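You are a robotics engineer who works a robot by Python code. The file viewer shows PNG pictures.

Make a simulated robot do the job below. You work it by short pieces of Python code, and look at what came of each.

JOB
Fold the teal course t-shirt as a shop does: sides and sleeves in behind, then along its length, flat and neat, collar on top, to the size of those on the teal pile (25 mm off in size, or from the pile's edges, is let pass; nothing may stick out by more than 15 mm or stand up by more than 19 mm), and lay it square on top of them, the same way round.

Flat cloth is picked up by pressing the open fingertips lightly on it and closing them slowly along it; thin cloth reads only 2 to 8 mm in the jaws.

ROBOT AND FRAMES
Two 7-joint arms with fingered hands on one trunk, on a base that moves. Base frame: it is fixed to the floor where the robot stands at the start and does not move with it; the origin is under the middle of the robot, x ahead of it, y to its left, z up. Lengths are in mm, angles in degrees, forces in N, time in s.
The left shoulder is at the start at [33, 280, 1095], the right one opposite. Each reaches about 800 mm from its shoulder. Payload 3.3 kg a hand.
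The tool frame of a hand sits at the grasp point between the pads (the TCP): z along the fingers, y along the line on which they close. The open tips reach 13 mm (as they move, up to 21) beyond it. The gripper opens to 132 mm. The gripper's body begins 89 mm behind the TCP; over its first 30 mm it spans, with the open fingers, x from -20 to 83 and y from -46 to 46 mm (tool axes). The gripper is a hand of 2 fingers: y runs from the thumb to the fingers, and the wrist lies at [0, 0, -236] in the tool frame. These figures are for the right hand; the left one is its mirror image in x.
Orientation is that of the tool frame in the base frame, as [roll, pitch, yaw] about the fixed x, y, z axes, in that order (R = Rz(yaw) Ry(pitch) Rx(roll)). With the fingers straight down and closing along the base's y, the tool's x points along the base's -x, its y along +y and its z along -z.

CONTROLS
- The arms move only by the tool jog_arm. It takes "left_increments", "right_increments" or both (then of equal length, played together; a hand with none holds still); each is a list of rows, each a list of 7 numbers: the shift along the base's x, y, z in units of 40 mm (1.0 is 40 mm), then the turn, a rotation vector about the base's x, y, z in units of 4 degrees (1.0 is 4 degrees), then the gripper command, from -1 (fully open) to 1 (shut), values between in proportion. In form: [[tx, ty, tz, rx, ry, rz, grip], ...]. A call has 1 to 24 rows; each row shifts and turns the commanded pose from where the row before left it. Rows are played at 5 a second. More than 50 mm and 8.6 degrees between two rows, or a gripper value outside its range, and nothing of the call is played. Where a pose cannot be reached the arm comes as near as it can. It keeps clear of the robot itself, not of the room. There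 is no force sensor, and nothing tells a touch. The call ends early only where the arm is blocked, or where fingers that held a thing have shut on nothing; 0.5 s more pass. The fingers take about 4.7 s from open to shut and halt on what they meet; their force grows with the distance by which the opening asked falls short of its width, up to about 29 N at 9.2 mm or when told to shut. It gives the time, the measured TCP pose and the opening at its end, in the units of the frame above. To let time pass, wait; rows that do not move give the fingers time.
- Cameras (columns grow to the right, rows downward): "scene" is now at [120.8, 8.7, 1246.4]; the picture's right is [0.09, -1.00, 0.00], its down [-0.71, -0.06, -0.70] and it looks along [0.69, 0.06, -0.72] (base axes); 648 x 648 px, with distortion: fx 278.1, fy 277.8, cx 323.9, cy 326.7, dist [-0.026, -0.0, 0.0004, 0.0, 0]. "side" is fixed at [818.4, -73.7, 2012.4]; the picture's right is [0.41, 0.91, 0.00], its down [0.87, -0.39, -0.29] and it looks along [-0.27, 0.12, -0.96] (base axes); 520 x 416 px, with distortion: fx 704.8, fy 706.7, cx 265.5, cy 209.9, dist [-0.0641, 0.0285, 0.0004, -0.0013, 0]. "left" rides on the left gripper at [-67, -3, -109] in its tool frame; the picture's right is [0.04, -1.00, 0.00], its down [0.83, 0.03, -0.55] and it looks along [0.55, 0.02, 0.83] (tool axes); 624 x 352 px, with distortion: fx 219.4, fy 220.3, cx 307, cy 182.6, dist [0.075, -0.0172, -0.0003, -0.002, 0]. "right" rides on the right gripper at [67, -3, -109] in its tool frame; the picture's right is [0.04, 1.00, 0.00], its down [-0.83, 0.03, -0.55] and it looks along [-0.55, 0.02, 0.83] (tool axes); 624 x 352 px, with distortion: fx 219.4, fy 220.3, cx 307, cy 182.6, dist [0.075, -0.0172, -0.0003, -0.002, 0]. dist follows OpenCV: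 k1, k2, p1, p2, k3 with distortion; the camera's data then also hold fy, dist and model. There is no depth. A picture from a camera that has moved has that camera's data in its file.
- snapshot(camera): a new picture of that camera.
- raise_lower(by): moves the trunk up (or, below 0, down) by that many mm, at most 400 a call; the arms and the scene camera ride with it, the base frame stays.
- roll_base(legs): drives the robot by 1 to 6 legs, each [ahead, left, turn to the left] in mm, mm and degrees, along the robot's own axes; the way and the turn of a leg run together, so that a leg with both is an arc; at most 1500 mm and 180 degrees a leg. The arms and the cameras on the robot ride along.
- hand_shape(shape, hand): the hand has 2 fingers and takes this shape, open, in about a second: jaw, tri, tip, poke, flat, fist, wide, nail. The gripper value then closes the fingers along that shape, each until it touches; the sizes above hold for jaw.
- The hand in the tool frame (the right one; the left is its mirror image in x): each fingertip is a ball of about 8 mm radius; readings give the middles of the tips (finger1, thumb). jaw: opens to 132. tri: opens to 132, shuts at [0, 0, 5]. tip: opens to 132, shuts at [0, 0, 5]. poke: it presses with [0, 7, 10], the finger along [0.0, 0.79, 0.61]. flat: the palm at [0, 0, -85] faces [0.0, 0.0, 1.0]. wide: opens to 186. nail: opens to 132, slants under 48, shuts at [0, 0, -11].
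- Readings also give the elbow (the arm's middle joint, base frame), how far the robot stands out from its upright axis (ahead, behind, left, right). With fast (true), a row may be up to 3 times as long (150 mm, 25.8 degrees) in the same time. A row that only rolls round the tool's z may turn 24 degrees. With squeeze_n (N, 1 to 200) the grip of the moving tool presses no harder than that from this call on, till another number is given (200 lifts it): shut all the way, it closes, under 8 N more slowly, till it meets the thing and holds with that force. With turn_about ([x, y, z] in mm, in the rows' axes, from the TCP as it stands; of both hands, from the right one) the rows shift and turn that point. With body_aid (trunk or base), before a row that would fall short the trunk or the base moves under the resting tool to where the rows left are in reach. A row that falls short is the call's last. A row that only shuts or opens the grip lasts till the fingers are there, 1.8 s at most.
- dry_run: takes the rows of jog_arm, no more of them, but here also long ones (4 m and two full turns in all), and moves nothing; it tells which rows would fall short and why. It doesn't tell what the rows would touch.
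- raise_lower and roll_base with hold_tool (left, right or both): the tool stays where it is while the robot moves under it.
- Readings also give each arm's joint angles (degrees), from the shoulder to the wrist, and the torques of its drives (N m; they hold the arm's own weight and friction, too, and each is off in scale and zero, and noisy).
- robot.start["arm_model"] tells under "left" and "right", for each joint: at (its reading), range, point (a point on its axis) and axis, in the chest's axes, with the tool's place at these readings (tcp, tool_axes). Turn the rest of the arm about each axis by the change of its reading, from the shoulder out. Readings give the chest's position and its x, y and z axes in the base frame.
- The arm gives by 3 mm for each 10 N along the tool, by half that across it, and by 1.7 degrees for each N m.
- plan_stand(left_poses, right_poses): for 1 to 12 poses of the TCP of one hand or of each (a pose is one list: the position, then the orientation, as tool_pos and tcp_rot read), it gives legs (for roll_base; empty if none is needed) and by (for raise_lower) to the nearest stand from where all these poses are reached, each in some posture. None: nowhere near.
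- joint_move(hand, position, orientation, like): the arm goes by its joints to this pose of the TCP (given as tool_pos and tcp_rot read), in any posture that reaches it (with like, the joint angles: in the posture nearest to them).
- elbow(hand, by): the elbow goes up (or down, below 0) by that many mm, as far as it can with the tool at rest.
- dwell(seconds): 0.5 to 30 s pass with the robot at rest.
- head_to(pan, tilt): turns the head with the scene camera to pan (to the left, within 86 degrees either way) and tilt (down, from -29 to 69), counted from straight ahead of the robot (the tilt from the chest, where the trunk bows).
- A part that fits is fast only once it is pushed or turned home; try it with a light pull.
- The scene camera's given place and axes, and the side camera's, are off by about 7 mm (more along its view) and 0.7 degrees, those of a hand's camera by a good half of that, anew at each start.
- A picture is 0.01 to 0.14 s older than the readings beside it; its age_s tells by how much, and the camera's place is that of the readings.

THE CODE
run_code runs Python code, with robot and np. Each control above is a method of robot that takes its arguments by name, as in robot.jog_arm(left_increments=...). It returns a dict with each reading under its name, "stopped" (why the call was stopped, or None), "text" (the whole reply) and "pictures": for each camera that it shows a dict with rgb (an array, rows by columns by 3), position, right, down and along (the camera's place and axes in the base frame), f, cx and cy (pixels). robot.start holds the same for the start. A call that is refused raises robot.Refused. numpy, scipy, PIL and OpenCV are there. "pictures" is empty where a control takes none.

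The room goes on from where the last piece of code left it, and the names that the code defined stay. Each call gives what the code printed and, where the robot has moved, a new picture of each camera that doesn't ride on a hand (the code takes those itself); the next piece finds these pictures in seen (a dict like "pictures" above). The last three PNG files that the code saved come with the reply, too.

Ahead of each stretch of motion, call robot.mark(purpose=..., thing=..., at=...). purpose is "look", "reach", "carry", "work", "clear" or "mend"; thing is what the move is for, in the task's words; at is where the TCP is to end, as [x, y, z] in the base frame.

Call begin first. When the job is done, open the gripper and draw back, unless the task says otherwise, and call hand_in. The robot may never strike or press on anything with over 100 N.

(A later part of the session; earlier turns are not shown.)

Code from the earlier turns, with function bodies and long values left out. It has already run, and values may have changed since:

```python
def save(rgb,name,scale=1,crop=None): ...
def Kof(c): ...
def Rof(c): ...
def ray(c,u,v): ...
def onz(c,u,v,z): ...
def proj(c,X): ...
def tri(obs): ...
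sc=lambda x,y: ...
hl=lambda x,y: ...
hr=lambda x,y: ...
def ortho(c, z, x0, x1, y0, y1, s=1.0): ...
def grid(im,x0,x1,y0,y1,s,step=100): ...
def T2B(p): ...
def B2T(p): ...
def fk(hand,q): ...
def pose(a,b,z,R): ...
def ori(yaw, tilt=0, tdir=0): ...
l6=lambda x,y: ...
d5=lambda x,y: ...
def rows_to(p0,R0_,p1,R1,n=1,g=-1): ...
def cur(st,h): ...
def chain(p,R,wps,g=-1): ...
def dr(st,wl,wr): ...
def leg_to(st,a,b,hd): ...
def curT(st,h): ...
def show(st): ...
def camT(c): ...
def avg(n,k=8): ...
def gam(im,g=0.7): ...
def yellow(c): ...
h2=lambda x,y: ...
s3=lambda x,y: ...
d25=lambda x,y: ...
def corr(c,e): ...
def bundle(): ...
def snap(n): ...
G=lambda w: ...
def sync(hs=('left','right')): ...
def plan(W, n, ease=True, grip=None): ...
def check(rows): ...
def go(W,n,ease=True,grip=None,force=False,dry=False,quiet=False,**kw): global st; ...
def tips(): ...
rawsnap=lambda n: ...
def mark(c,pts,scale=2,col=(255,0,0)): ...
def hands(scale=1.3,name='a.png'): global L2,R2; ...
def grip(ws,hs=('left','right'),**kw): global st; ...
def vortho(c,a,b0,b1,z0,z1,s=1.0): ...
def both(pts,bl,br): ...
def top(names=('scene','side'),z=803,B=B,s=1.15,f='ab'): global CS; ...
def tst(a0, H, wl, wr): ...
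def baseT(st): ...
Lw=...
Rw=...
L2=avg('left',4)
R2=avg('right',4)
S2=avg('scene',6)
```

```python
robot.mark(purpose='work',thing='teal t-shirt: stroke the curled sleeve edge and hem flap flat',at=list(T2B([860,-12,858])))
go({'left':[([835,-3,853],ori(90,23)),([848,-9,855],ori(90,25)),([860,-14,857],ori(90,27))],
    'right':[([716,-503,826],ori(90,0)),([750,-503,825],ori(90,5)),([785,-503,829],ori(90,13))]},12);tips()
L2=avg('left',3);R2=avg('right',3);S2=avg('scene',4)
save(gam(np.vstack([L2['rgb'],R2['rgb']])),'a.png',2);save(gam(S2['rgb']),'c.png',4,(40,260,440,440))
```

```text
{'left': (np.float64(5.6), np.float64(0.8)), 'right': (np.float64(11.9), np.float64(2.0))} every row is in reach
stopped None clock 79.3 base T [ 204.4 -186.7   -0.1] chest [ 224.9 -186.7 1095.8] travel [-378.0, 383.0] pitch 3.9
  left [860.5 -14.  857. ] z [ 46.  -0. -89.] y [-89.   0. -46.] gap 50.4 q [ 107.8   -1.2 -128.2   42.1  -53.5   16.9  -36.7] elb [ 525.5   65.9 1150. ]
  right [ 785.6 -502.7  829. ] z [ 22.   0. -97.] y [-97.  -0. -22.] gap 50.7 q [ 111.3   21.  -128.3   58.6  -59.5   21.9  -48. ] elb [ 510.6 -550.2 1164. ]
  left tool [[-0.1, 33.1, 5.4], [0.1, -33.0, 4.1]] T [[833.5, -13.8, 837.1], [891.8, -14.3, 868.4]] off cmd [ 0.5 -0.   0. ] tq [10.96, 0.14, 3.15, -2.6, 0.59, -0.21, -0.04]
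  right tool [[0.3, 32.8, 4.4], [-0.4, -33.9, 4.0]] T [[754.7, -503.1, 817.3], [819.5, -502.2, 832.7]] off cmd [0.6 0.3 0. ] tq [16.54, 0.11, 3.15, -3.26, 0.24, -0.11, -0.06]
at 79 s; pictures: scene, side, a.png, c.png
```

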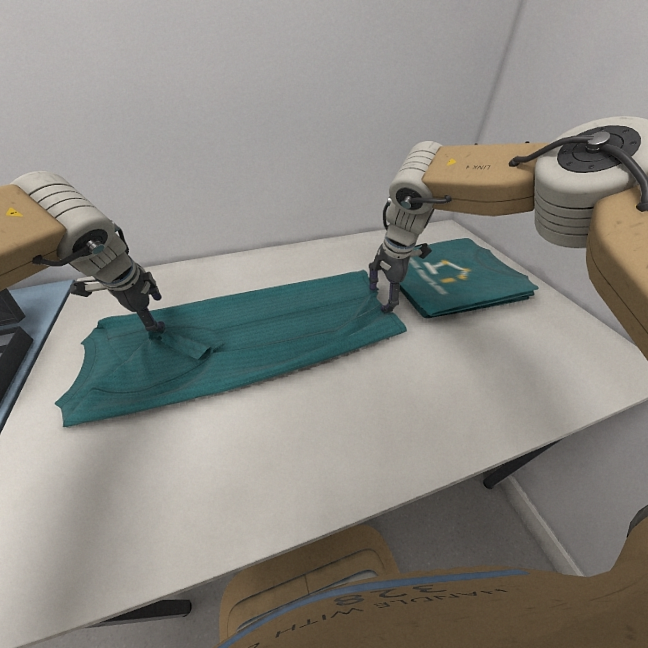

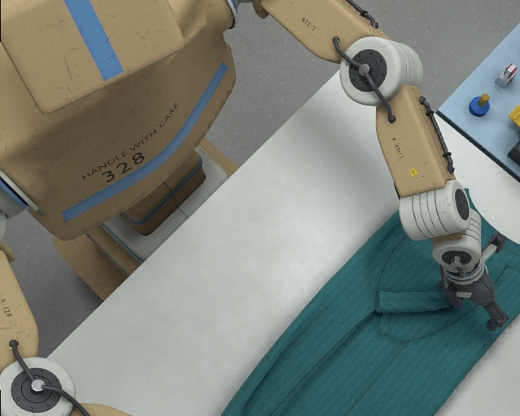

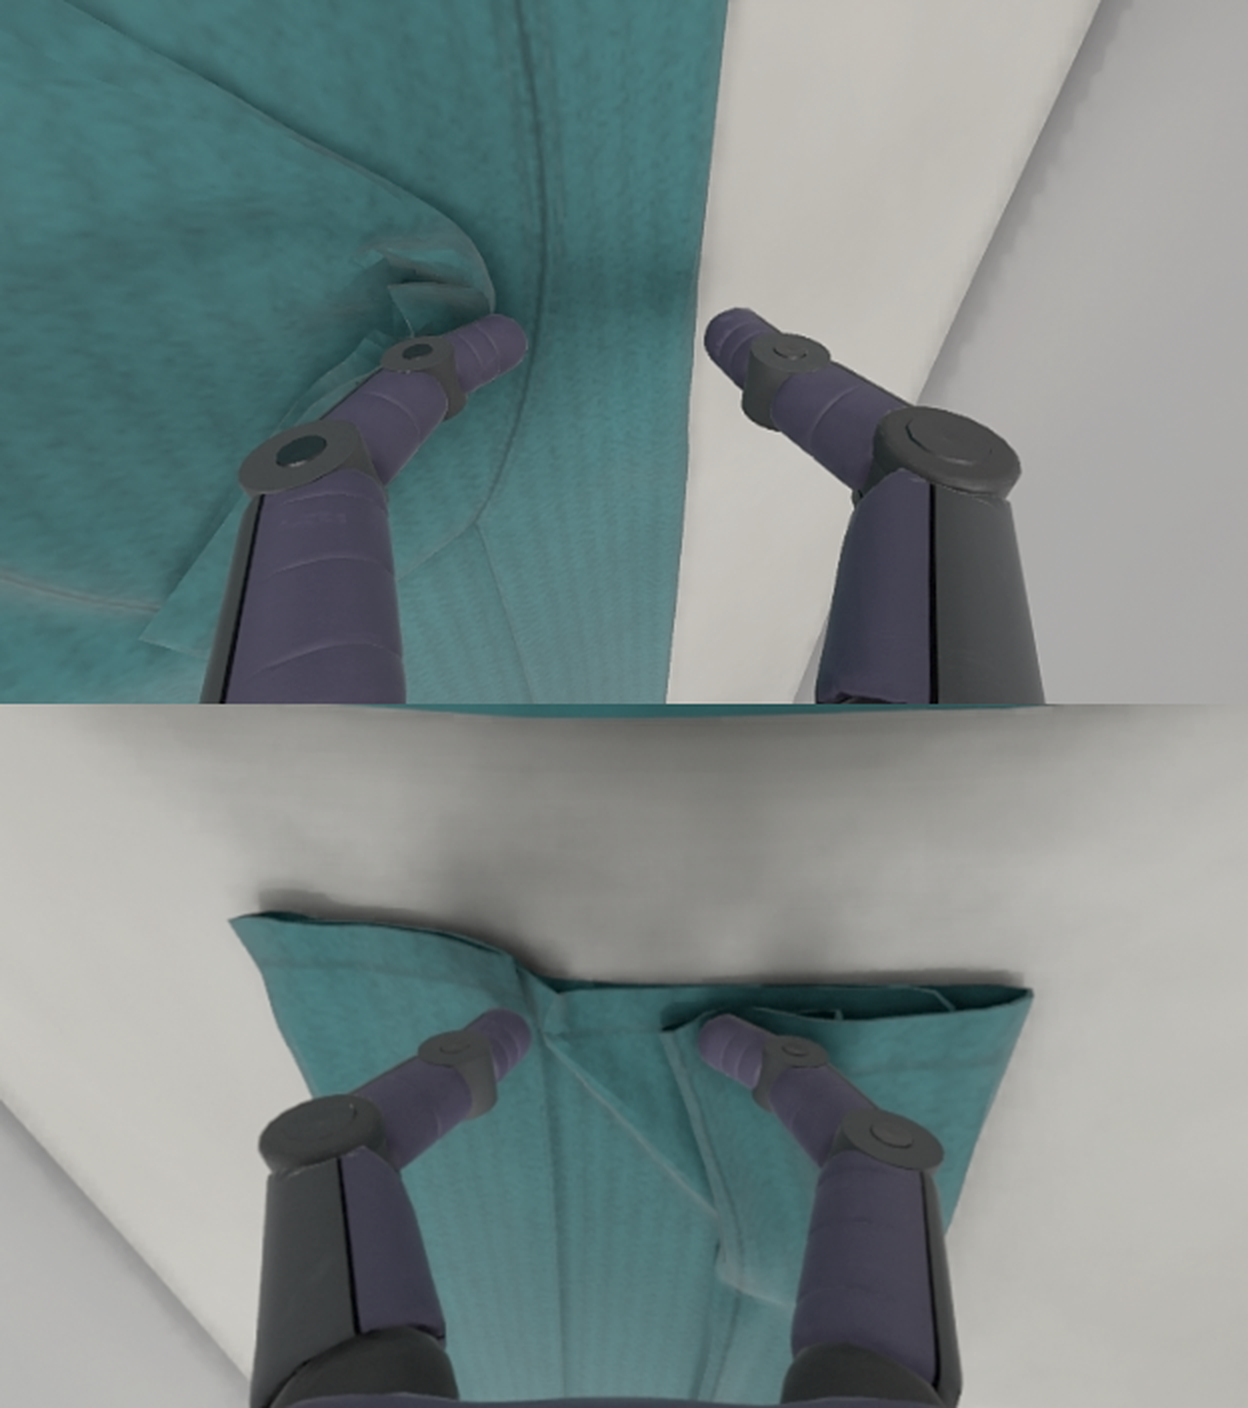

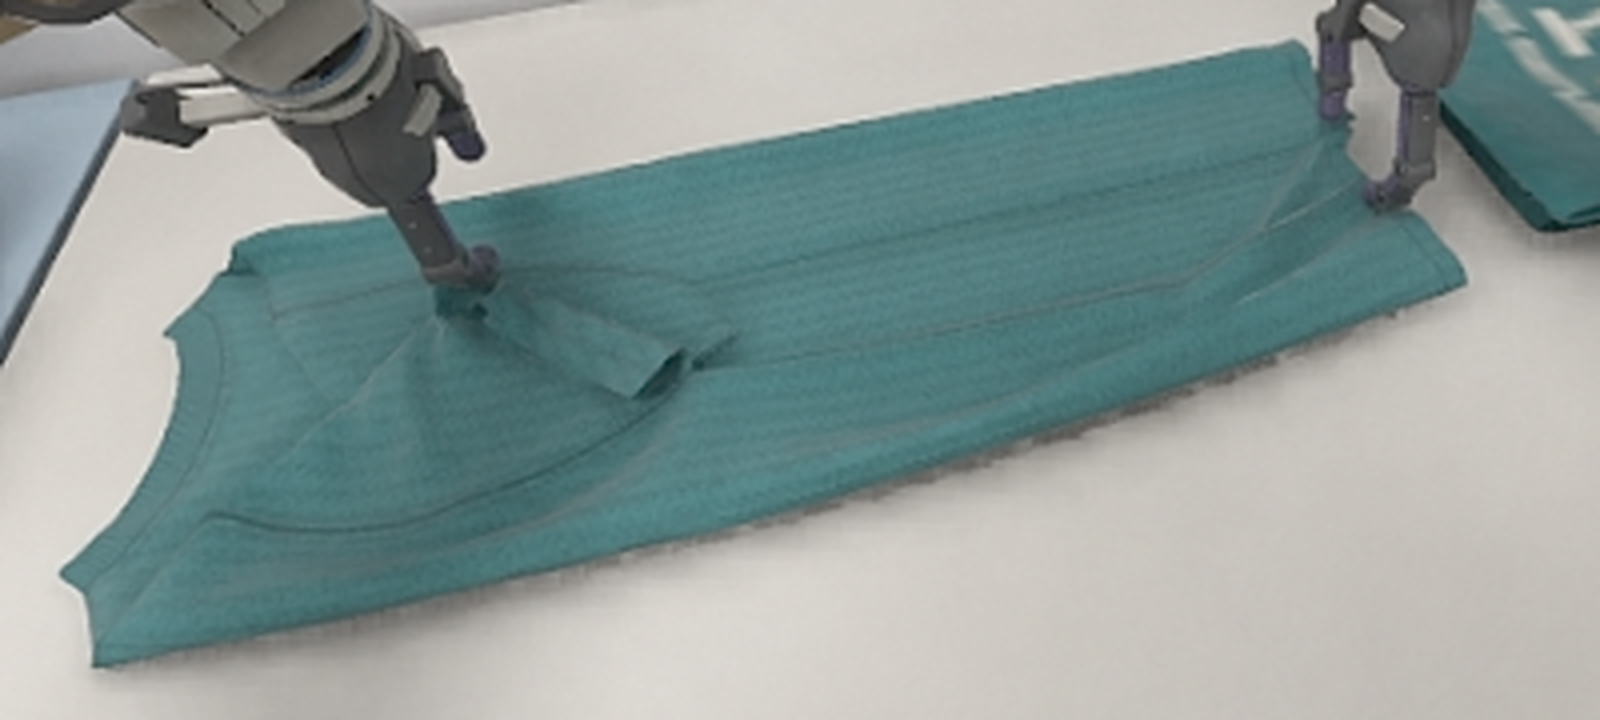

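```python
B2=(560,1000,-620,220)
S2=avg('scene',6);D2=avg('side',4);R2=avg('right',3);L2=avg('left',3)
def enh(im):
    im=im.astype(float); return np.clip((im-[20,50,50])*2.2,0,255).astype(np.uint8)
save(np.vstack([grid(enh(ortho(c,806,*B2,s=1.8)),*B2,1.8,50) for c in (S2,D2)]),'a.png')
B3=(600,960,-580,-250)
save(grid(enh(ortho(R2,806,*B3,s=3)),*B3,3,50),'b.png')
B4=(640,940,-180,160)
save(grid(enh(ortho(L2,812,*B4,s=3)),*B4,3,50),'c.png')
```

```text
at 79 s; pictures: a.png, b.png, c.png
```

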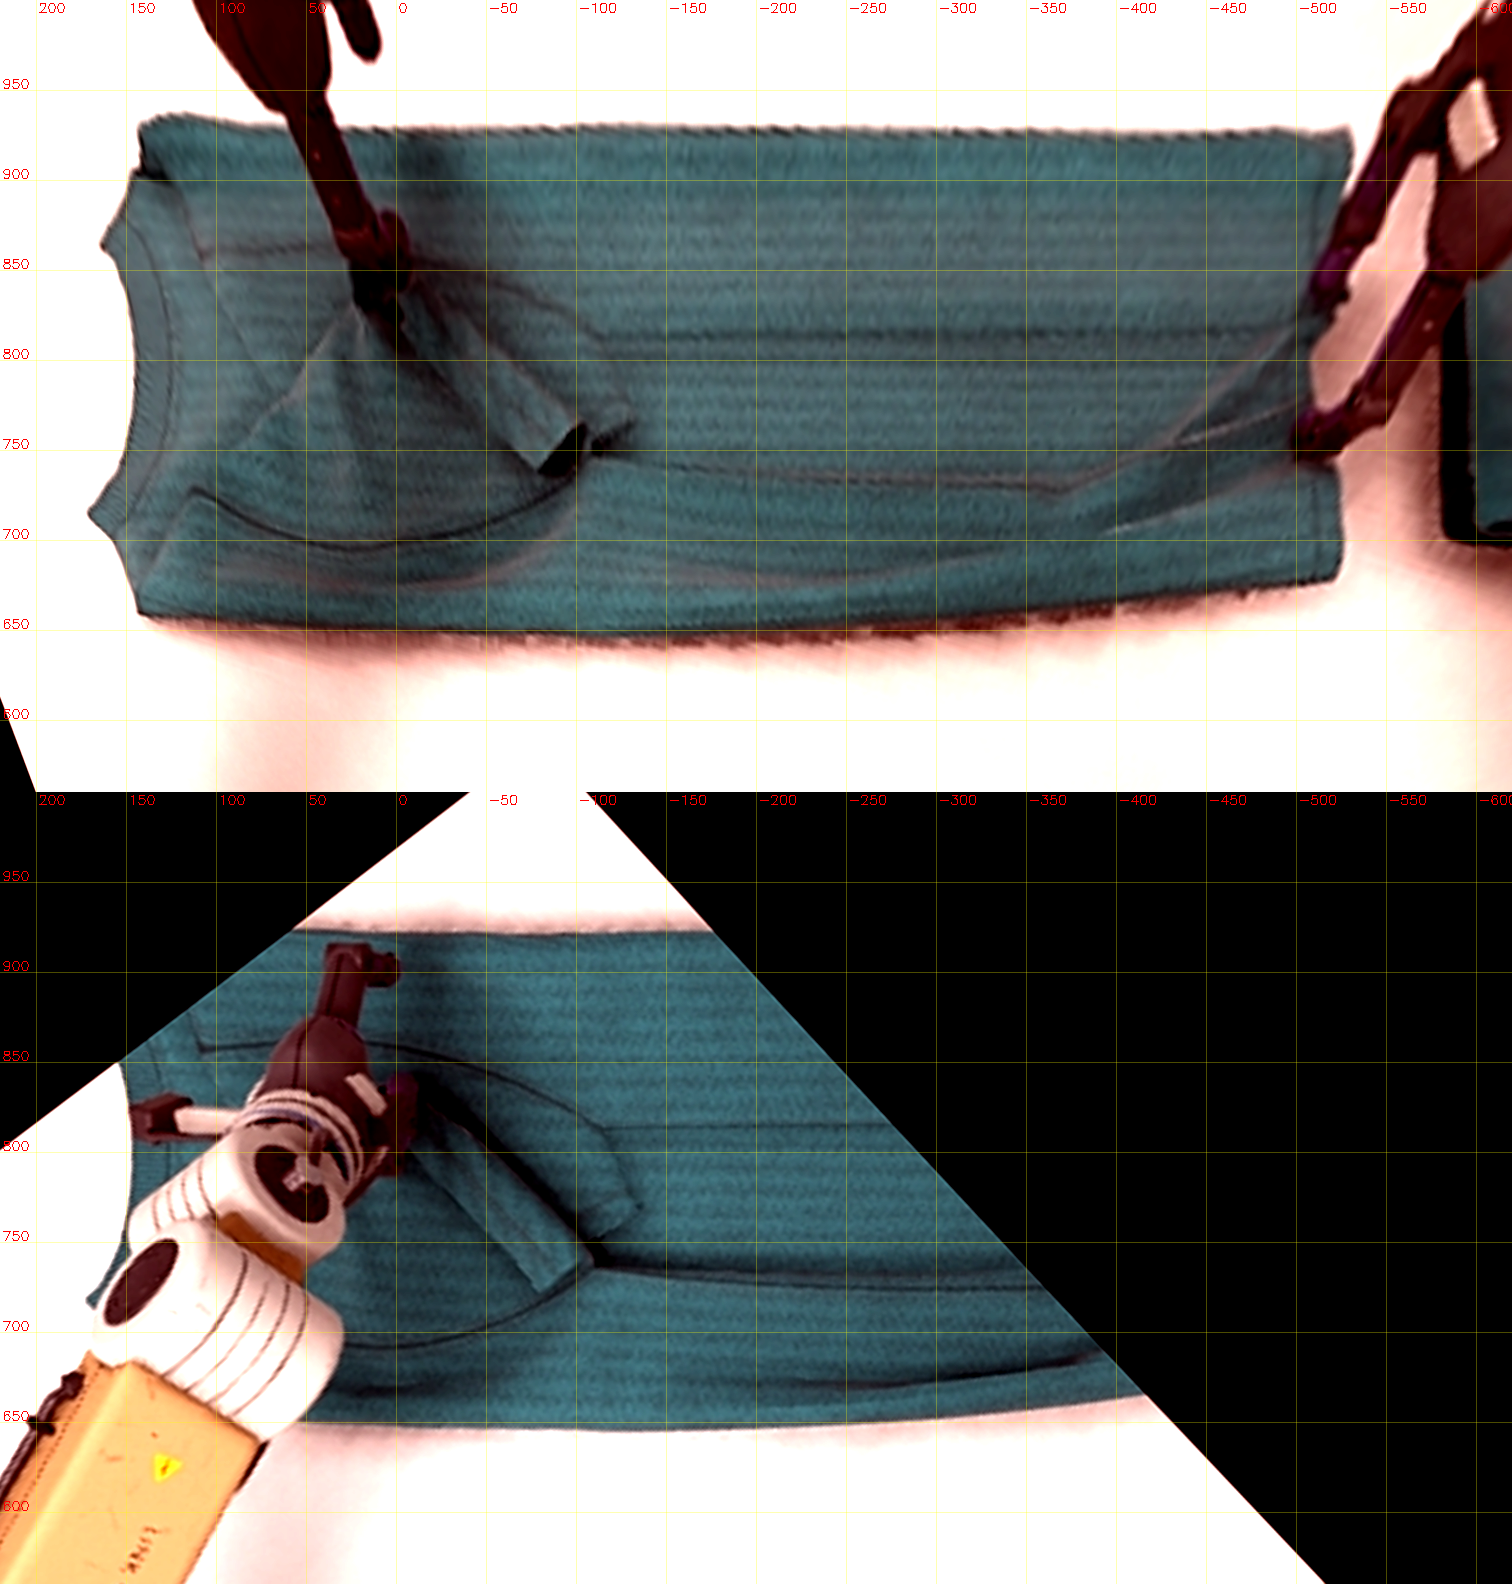

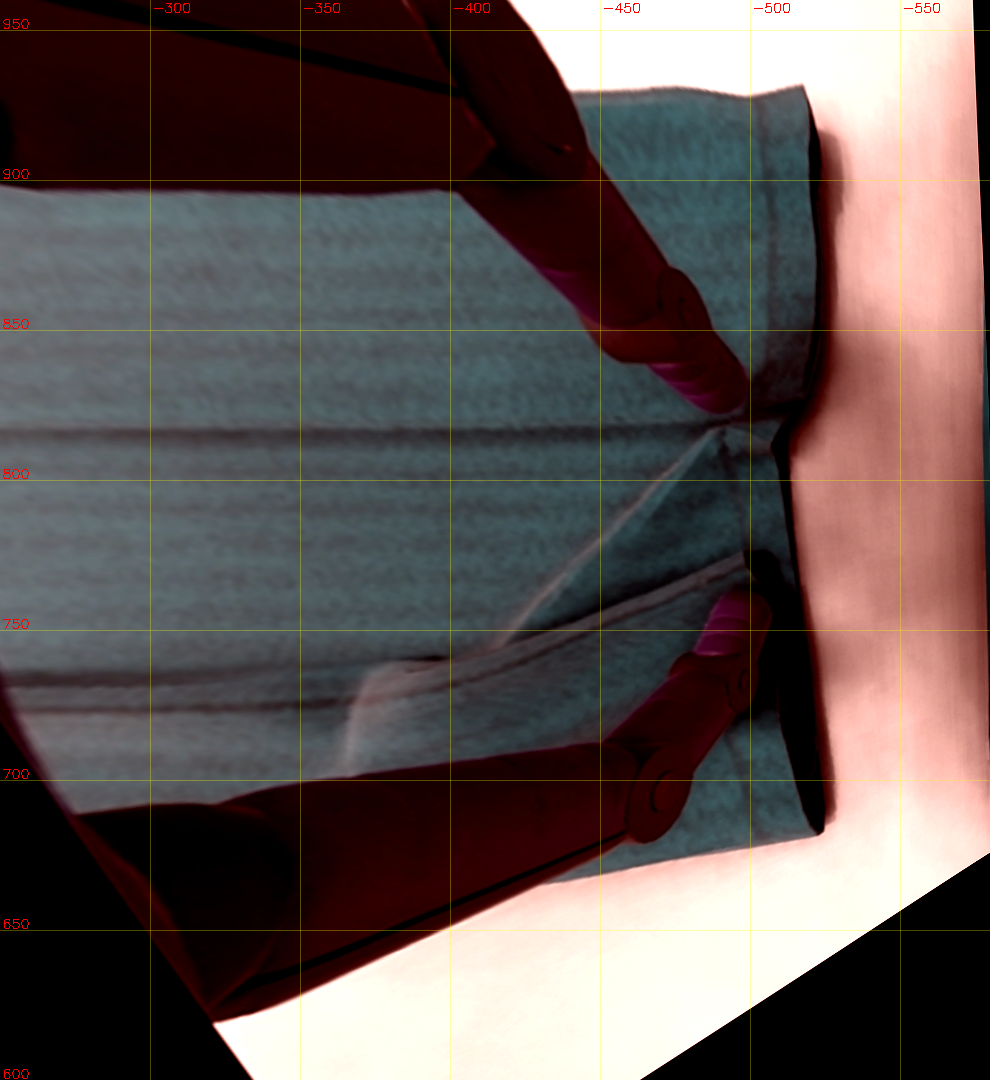

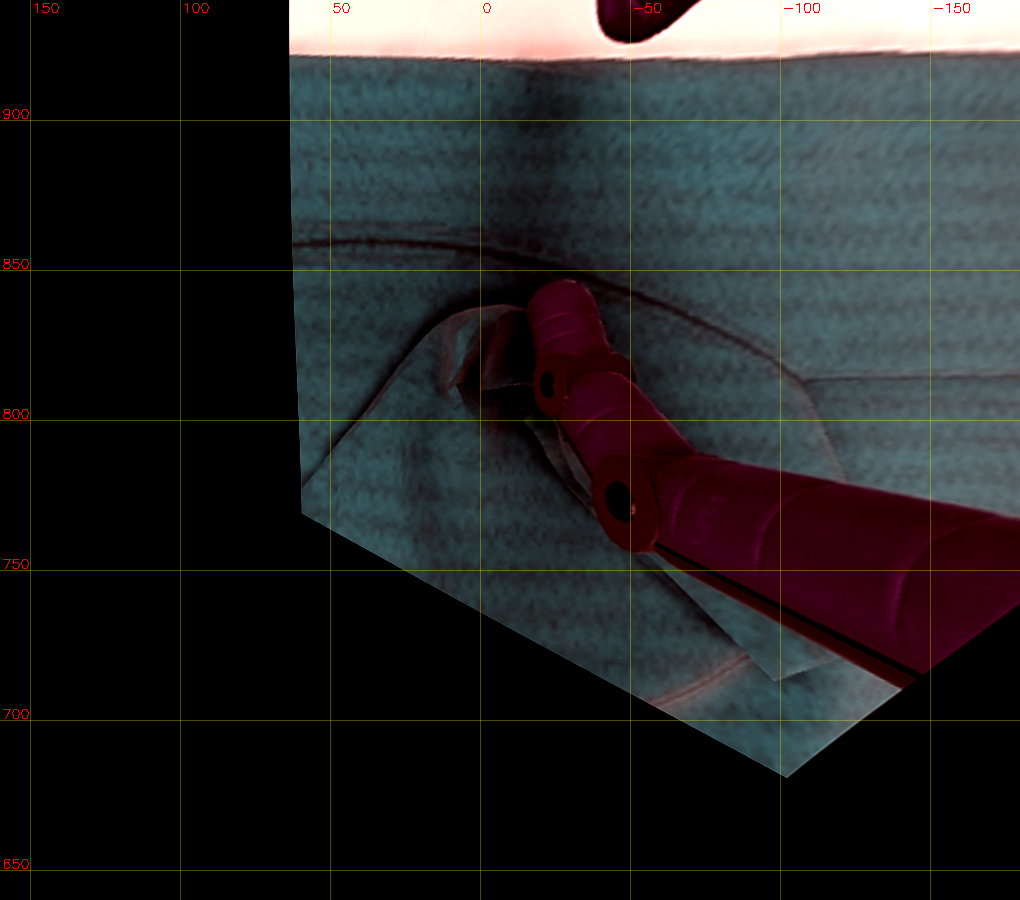

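```python
save(enh(S2['rgb']),'a.png',10,(130,315,240,400));save(enh(D2['rgb']),'b.png',10,(350,260,470,350))
for nm,o in {'corner':[(S2,198.0,359.0),(L2,69.5,319.5)],'pit1':[(S2,40+706/4-.5,260+283/4-.5),(L2,237.5,262)]}.items(): print(nm,tri(o))
```

```text
corner (array([722.2, -84.8, 824.2]), [0.4, 0.4])
pit1 (array([ 813.1, -118.2,  803.9]), [0.0, 0.0])
at 79 s; pictures: a.png, b.png
```

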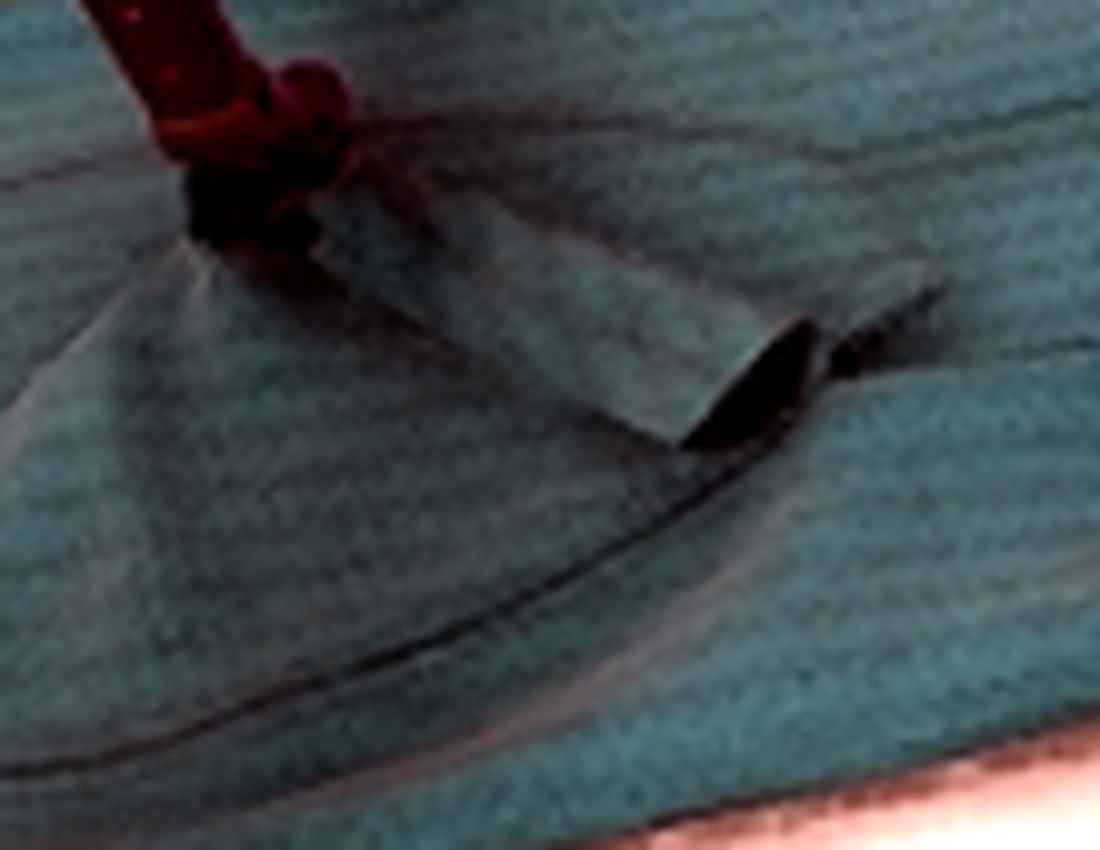

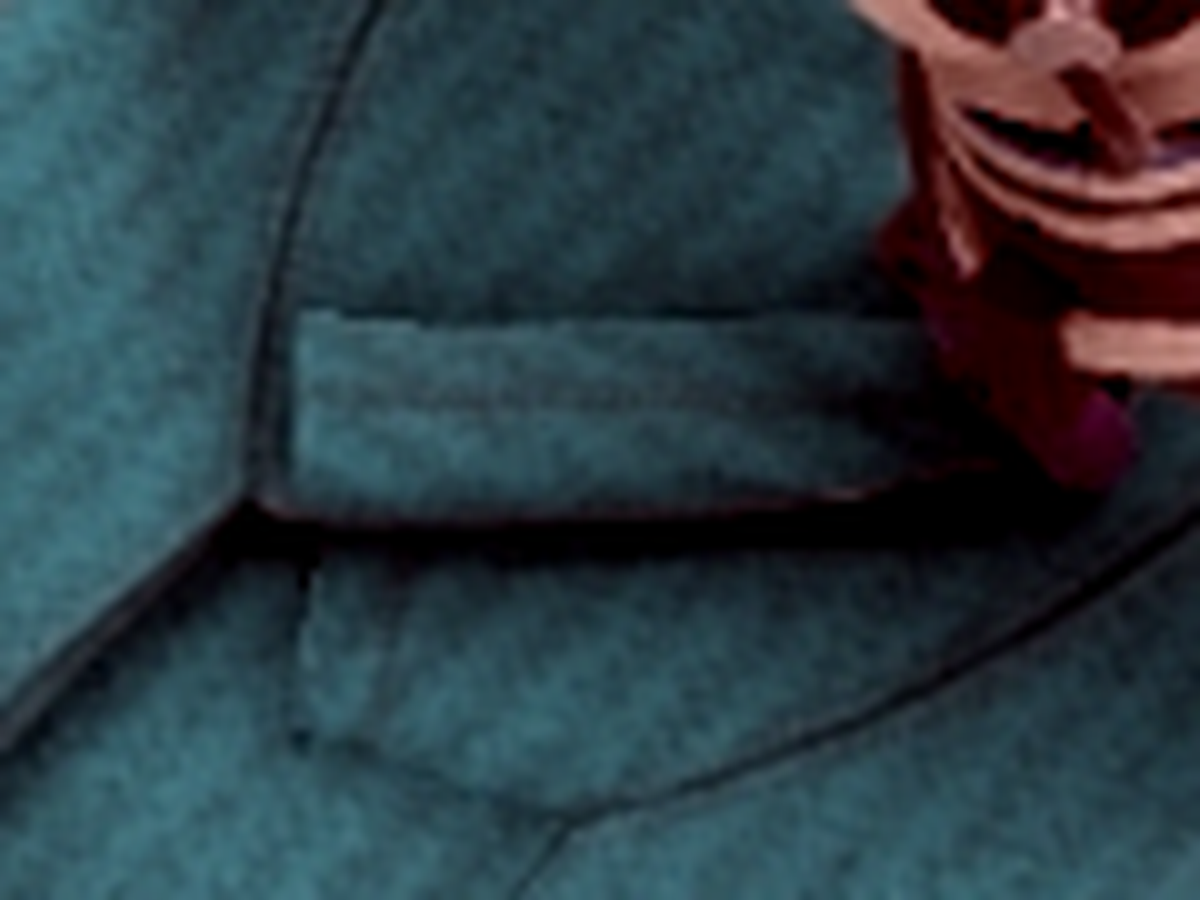

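```python
s10=lambda x,y:(S2,130+x/10-.5,315+y/10-.5);d10=lambda x,y:(D2,350+x/10-.5,260+y/10-.5)
for nm,o in {'corner':[s10(682,447),d10(298,312)],'rolltop':[s10(805,320),d10(297,515)],'pit2':[s10(818,392),d10(245,497)],'slv1':[s10(945,280),d10(300,738)],'pit1':[s10(848,157),d10(572,820)]}.items(): print(nm,tri(o))
Rs=ori(138,32,-42)
print(Rs[:,1],Rs[:,2])
Wl=[([835,-8,875],ori(105,28,-12)),([755,-25,862],ori(130,28,-35)),([738,-34,832],Rs)]
Wr=[([772,-503,827.5],ori(90,10.5)),([758,-503,826],ori(90,7.5)),([746,-503,825],ori(90,5))]
go({'left':Wl,'right':Wr},14,dry=True)
go({'left':Wl+[([808,-96,830],ori(138,36,-42))]},20,dry=True)
```

```text
corner (array([721.8, -84.1, 823.8]), [0.2, 0.2])
rolltop (array([ 744.2, -110.2,  827.5]), [1.2, 1.2])
pit2 (array([ 735.9, -110. ,  814.7]), [2.3, 2.3])
slv1 (array([ 769.8, -133.5,  803.8]), [1.0, 1.0])
pit1 (array([ 812.6, -114.4,  805.7]), [0.6, 0.6])
[-0.7 -0.7 -0. ] [ 0.4 -0.4 -0.8]
{'left': (np.float64(15.9), np.float64(5.0)), 'right': (np.float64(4.8), np.float64(1.0))} every row is in reach
{'left': (np.float64(22.9), np.float64(4.6))} every row is in reach
at 79 s; pictures: scene, side
```

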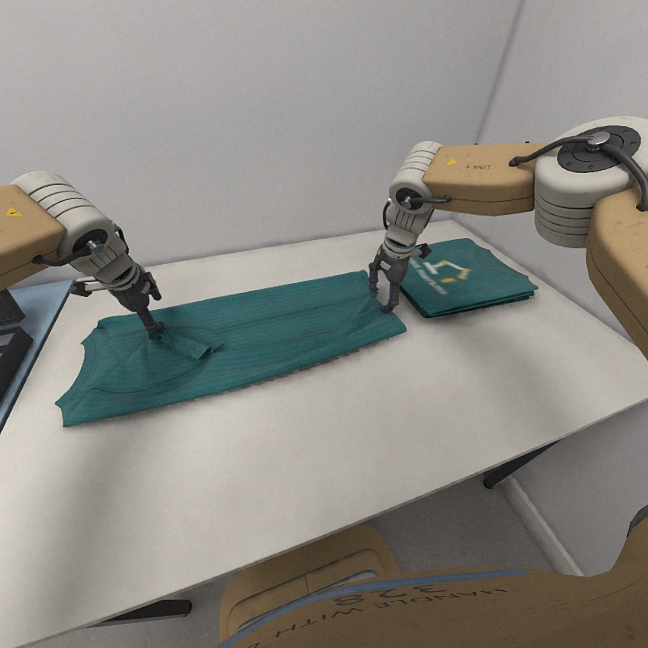

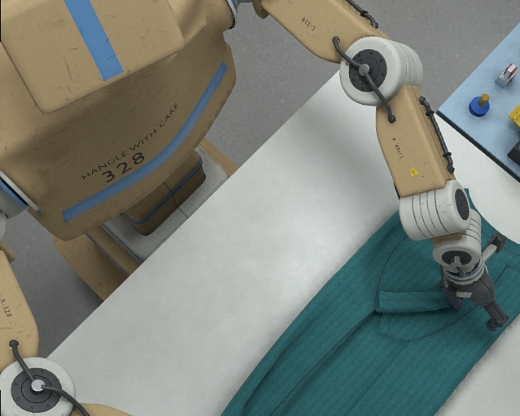

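```python
robot.mark(purpose='mend',thing='teal t-shirt: draw the hem corner back, turn the sleeve edge out',at=list(T2B([806,-92,835])))
Wl=[([835,-8,875],ori(105,28,-12)),([755,-22,862],ori(130,28,-35)),([735,-30,827],Rs)]
Wr=[([781,-503,827],ori(90,13)),([762,-504,827],ori(90,13)),([748,-505,827],ori(90,13))]
go({'left':Wl,'right':Wr},14);tips()
L3=snap('left');R3=snap('right')
go({'left':[([762,-54,825.5],Rs),([788,-77,829],ori(138,34,-42)),([808,-95,836],ori(138,36,-42))]},10);tips()
L2=avg('left',3);S2=avg('scene',6);D2=avg('side',4)
save(np.vstack([grid(enh(ortho(c,806,*B2,s=1.6)),*B2,1.6,50) for c in (S2,D2)]),'a.png')
save(gam(np.vstack([L3['rgb'],L2['rgb'],R3['rgb']])),'b.png',1.5)
```

```text
{'left': (np.float64(16.7), np.float64(5.0)), 'right': (np.float64(5.7), np.float64(0.0))} every row is in reach
stopped None clock 83.1 base T [ 203.9 -186.    -0.1] chest [ 224.3 -186.  1095.9] travel [-378.0, 383.0] pitch 3.8
  left [735.2 -29.7 826.6] z [ 39. -35. -85.] y [-67. -74.   0.] gap 50.4 q [ 96.   35.5 -95.3  95.  -55.2  -7.8  15.7] elb [ 493.1  240.4 1104. ]
  right [ 748.2 -504.3  826.7] z [ 22.   0. -97.] y [-97.  -0. -22.] gap 50.5 q [ 114.1   29.2 -124.8   75.6  -61.    13.6  -42.2] elb [ 493.3 -588.5 1174. ]
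  left tool [[-0.1, 33.1, 5.4], [0.1, -33.0, 4.1]] T [[715.1, -56.2, 822.0], [759.0, -6.7, 823.1]] off cmd [ 0.2  0.3 -0.4] tq [9.64, -1.33, 7.59, 0.87, 0.94, -0.09, -0.02]
  right tool [[0.3, 32.8, 4.4], [-0.4, -33.9, 4.0]] T [[717.2, -504.7, 815.0], [782.1, -503.9, 830.4]] off cmd [ 0.2  0.7 -0.3] tq [14.79, -0.6, 4.01, -2.26, 0.15, -0.11, -0.07]
{'left': (np.float64(11.8), np.float64(0.8))} every row is in reach
stopped None clock 85.7 base T [ 204.2 -186.5   -0.1] chest [ 224.6 -186.5 1096.6] travel [-378.0, 383.0] pitch 3.8
  left [808.5 -94.7 835.8] z [ 43. -40. -81.] y [-67. -74.   1.] gap 50.4 q [ 95.6  19.1 -96.8  69.6 -49.2  -1.8   9.4] elb [ 524.   162.1 1103. ]
  right [ 748.1 -504.5  826.7] z [ 22.   0. -97.] y [-97.  -0. -22.] gap 50.5 q [ 114.    29.2 -124.8   75.7  -60.9   13.5  -42.2] elb [ 493.3 -588.5 1174. ]
  left tool [[-0.1, 33.1, 5.4], [0.1, -33.0, 4.1]] T [[788.6, -121.4, 831.6], [832.4, -71.9, 832.4]] off cmd [ 0.5  0.3 -0.2] tq [10.69, -0.24, 7.19, 1.19, 1.28, -0.11, -0.03]
  right tool [[0.3, 32.8, 4.4], [-0.4, -33.9, 4.0]] T [[717.2, -504.9, 815.0], [782.1, -504.1, 830.4]] off cmd [ 0.1  0.5 -0.3] tq [14.97, -0.13, 3.92, -2.29, 0.13, -0.15, -0.06]
at 86 s; pictures: scene, side, a.png, b.png
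```

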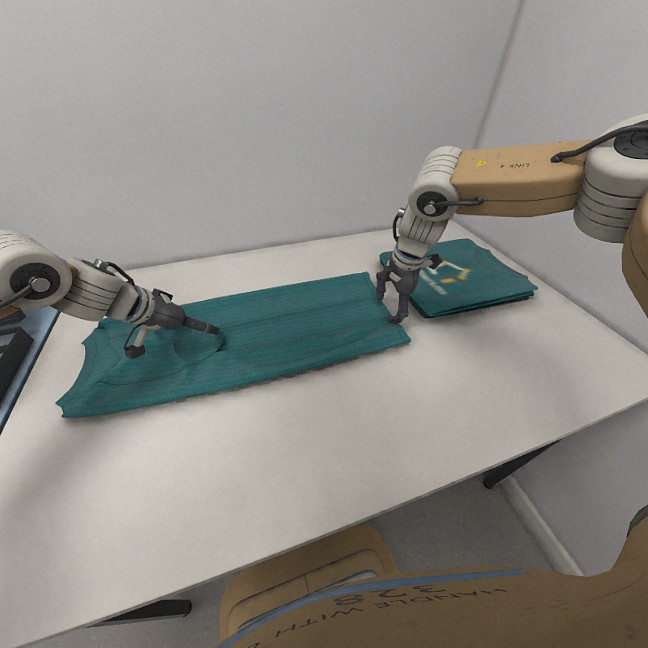

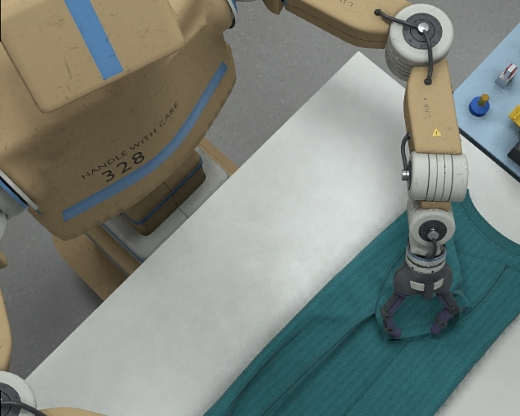

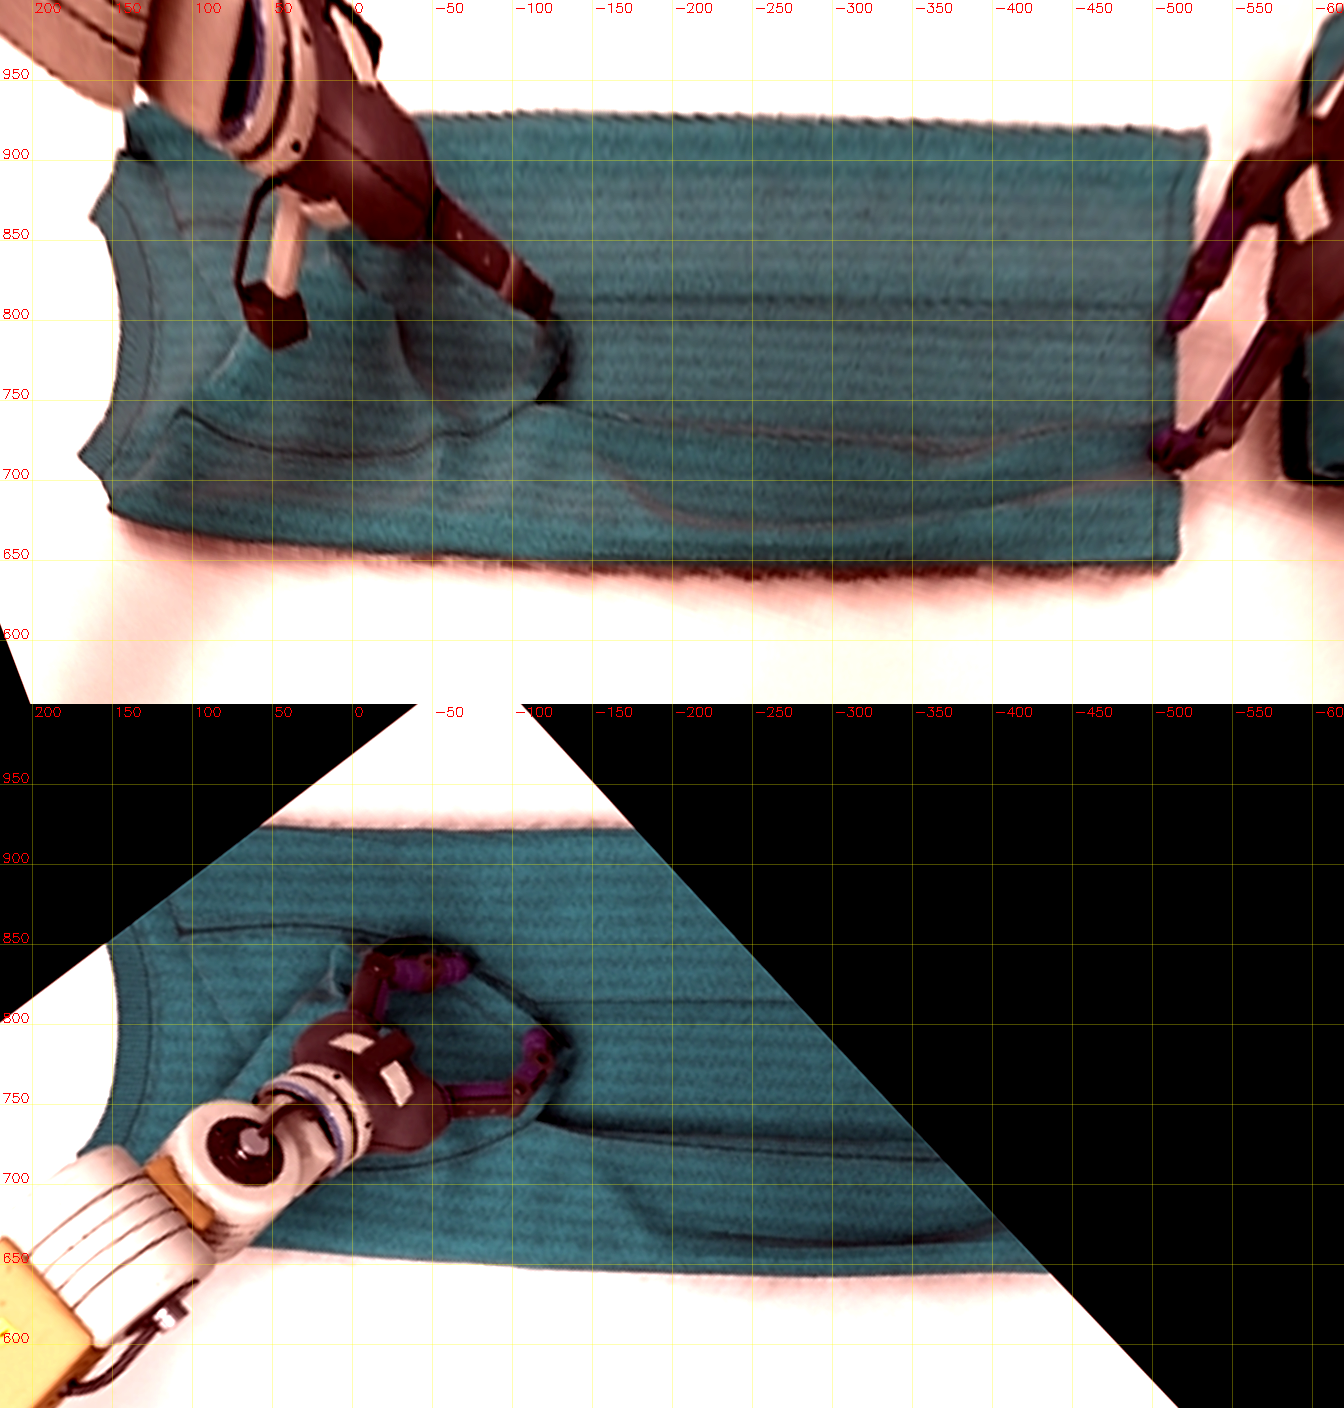

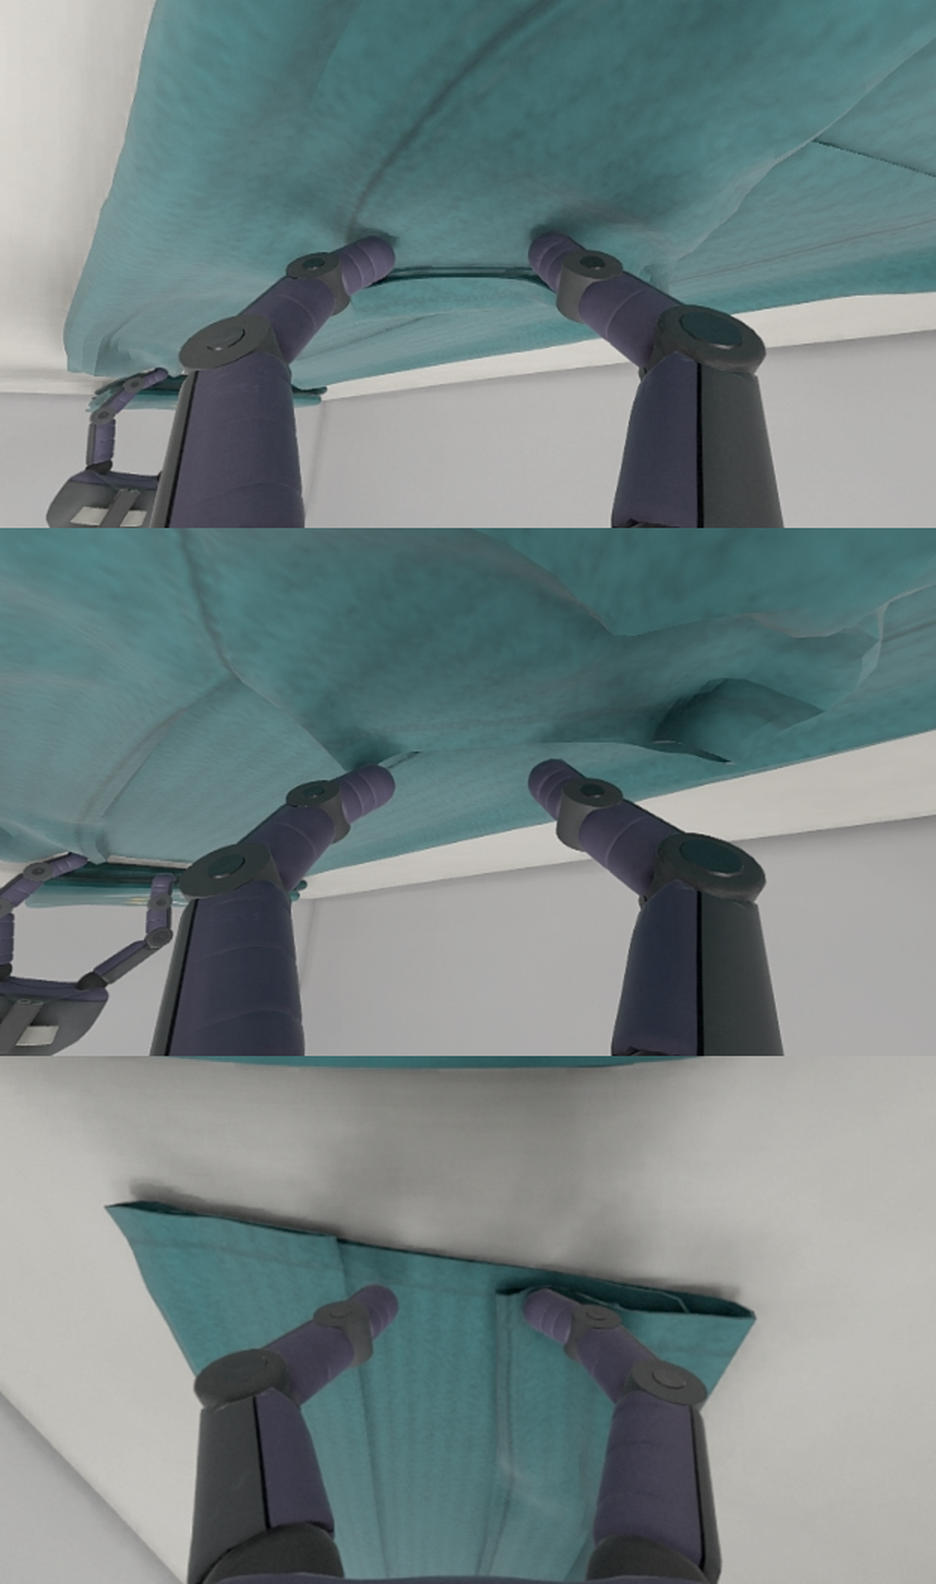

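```python
robot.mark(purpose='mend',thing='teal t-shirt: ease the fold out at the near shoulder',at=list(T2B([735,70,880])))
go({'left':[([812,-92,875],ori(130,30,-35)),([735,70,885],ori(90,5))],'right':[([748,-506,850],ori(90,12)),([748,-506,885],ori(90,10))]},13);tips()
L2=avg('left',3);S2=avg('scene',6);D2=avg('side',4);R2=avg('right',3)
save(np.vstack([grid(enh(ortho(c,806,*B2,s=1.6)),*B2,1.6,50) for c in (S2,D2)]),'a.png')
save(gam(np.vstack([L2['rgb'],R2['rgb']])),'b.png',2)
save(gam(S2['rgb']),'c.png',4,(40,260,440,440))
```

```text
{'left': (np.float64(30.1), np.float64(5.7)), 'right': (np.float64(9.5), np.float64(0.4))} every row is in reach
stopped None clock 88.7 base T [ 204.3 -186.4   -0.1] chest [ 224.6 -186.4 1096.6] travel [-378.0, 383.0] pitch 3.8
  left [735.9  70.4 885. ] z [   9.   -0. -100.] y [-100.   -0.   -9.] gap 50.4 q [ 118.2   15.2 -123.4   62.4  -73.3   29.5  -43.8] elb [ 507.   147.6 1202. ]
  right [ 748.7 -505.4  884.5] z [ 18.   0. -98.] y [-98.  -0. -18.] gap 50.2 q [ 120.    25.  -125.6   67.8  -68.5   24.1  -47.4] elb [ 491.1 -568.  1203. ]
  left tool [[-0.1, 33.1, 5.4], [0.1, -33.0, 4.1]] T [[703.4, 70.5, 876.7], [769.2, 70.4, 883.8]] off cmd [0.9 0.4 0. ] tq [10.04, -0.98, 4.5, -2.02, 0.11, -0.05, -0.06]
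  right tool [[0.3, 32.8, 4.4], [-0.4, -33.9, 4.0]] T [[717.2, -505.8, 874.4], [782.8, -504.9, 886.5]] off cmd [ 0.7  0.6 -0.5] tq [15.4, -0.67, 3.74, -2.64, 0.22, -0.16, -0.04]
at 89 s; pictures: scene, side, a.png, b.png, c.png
```

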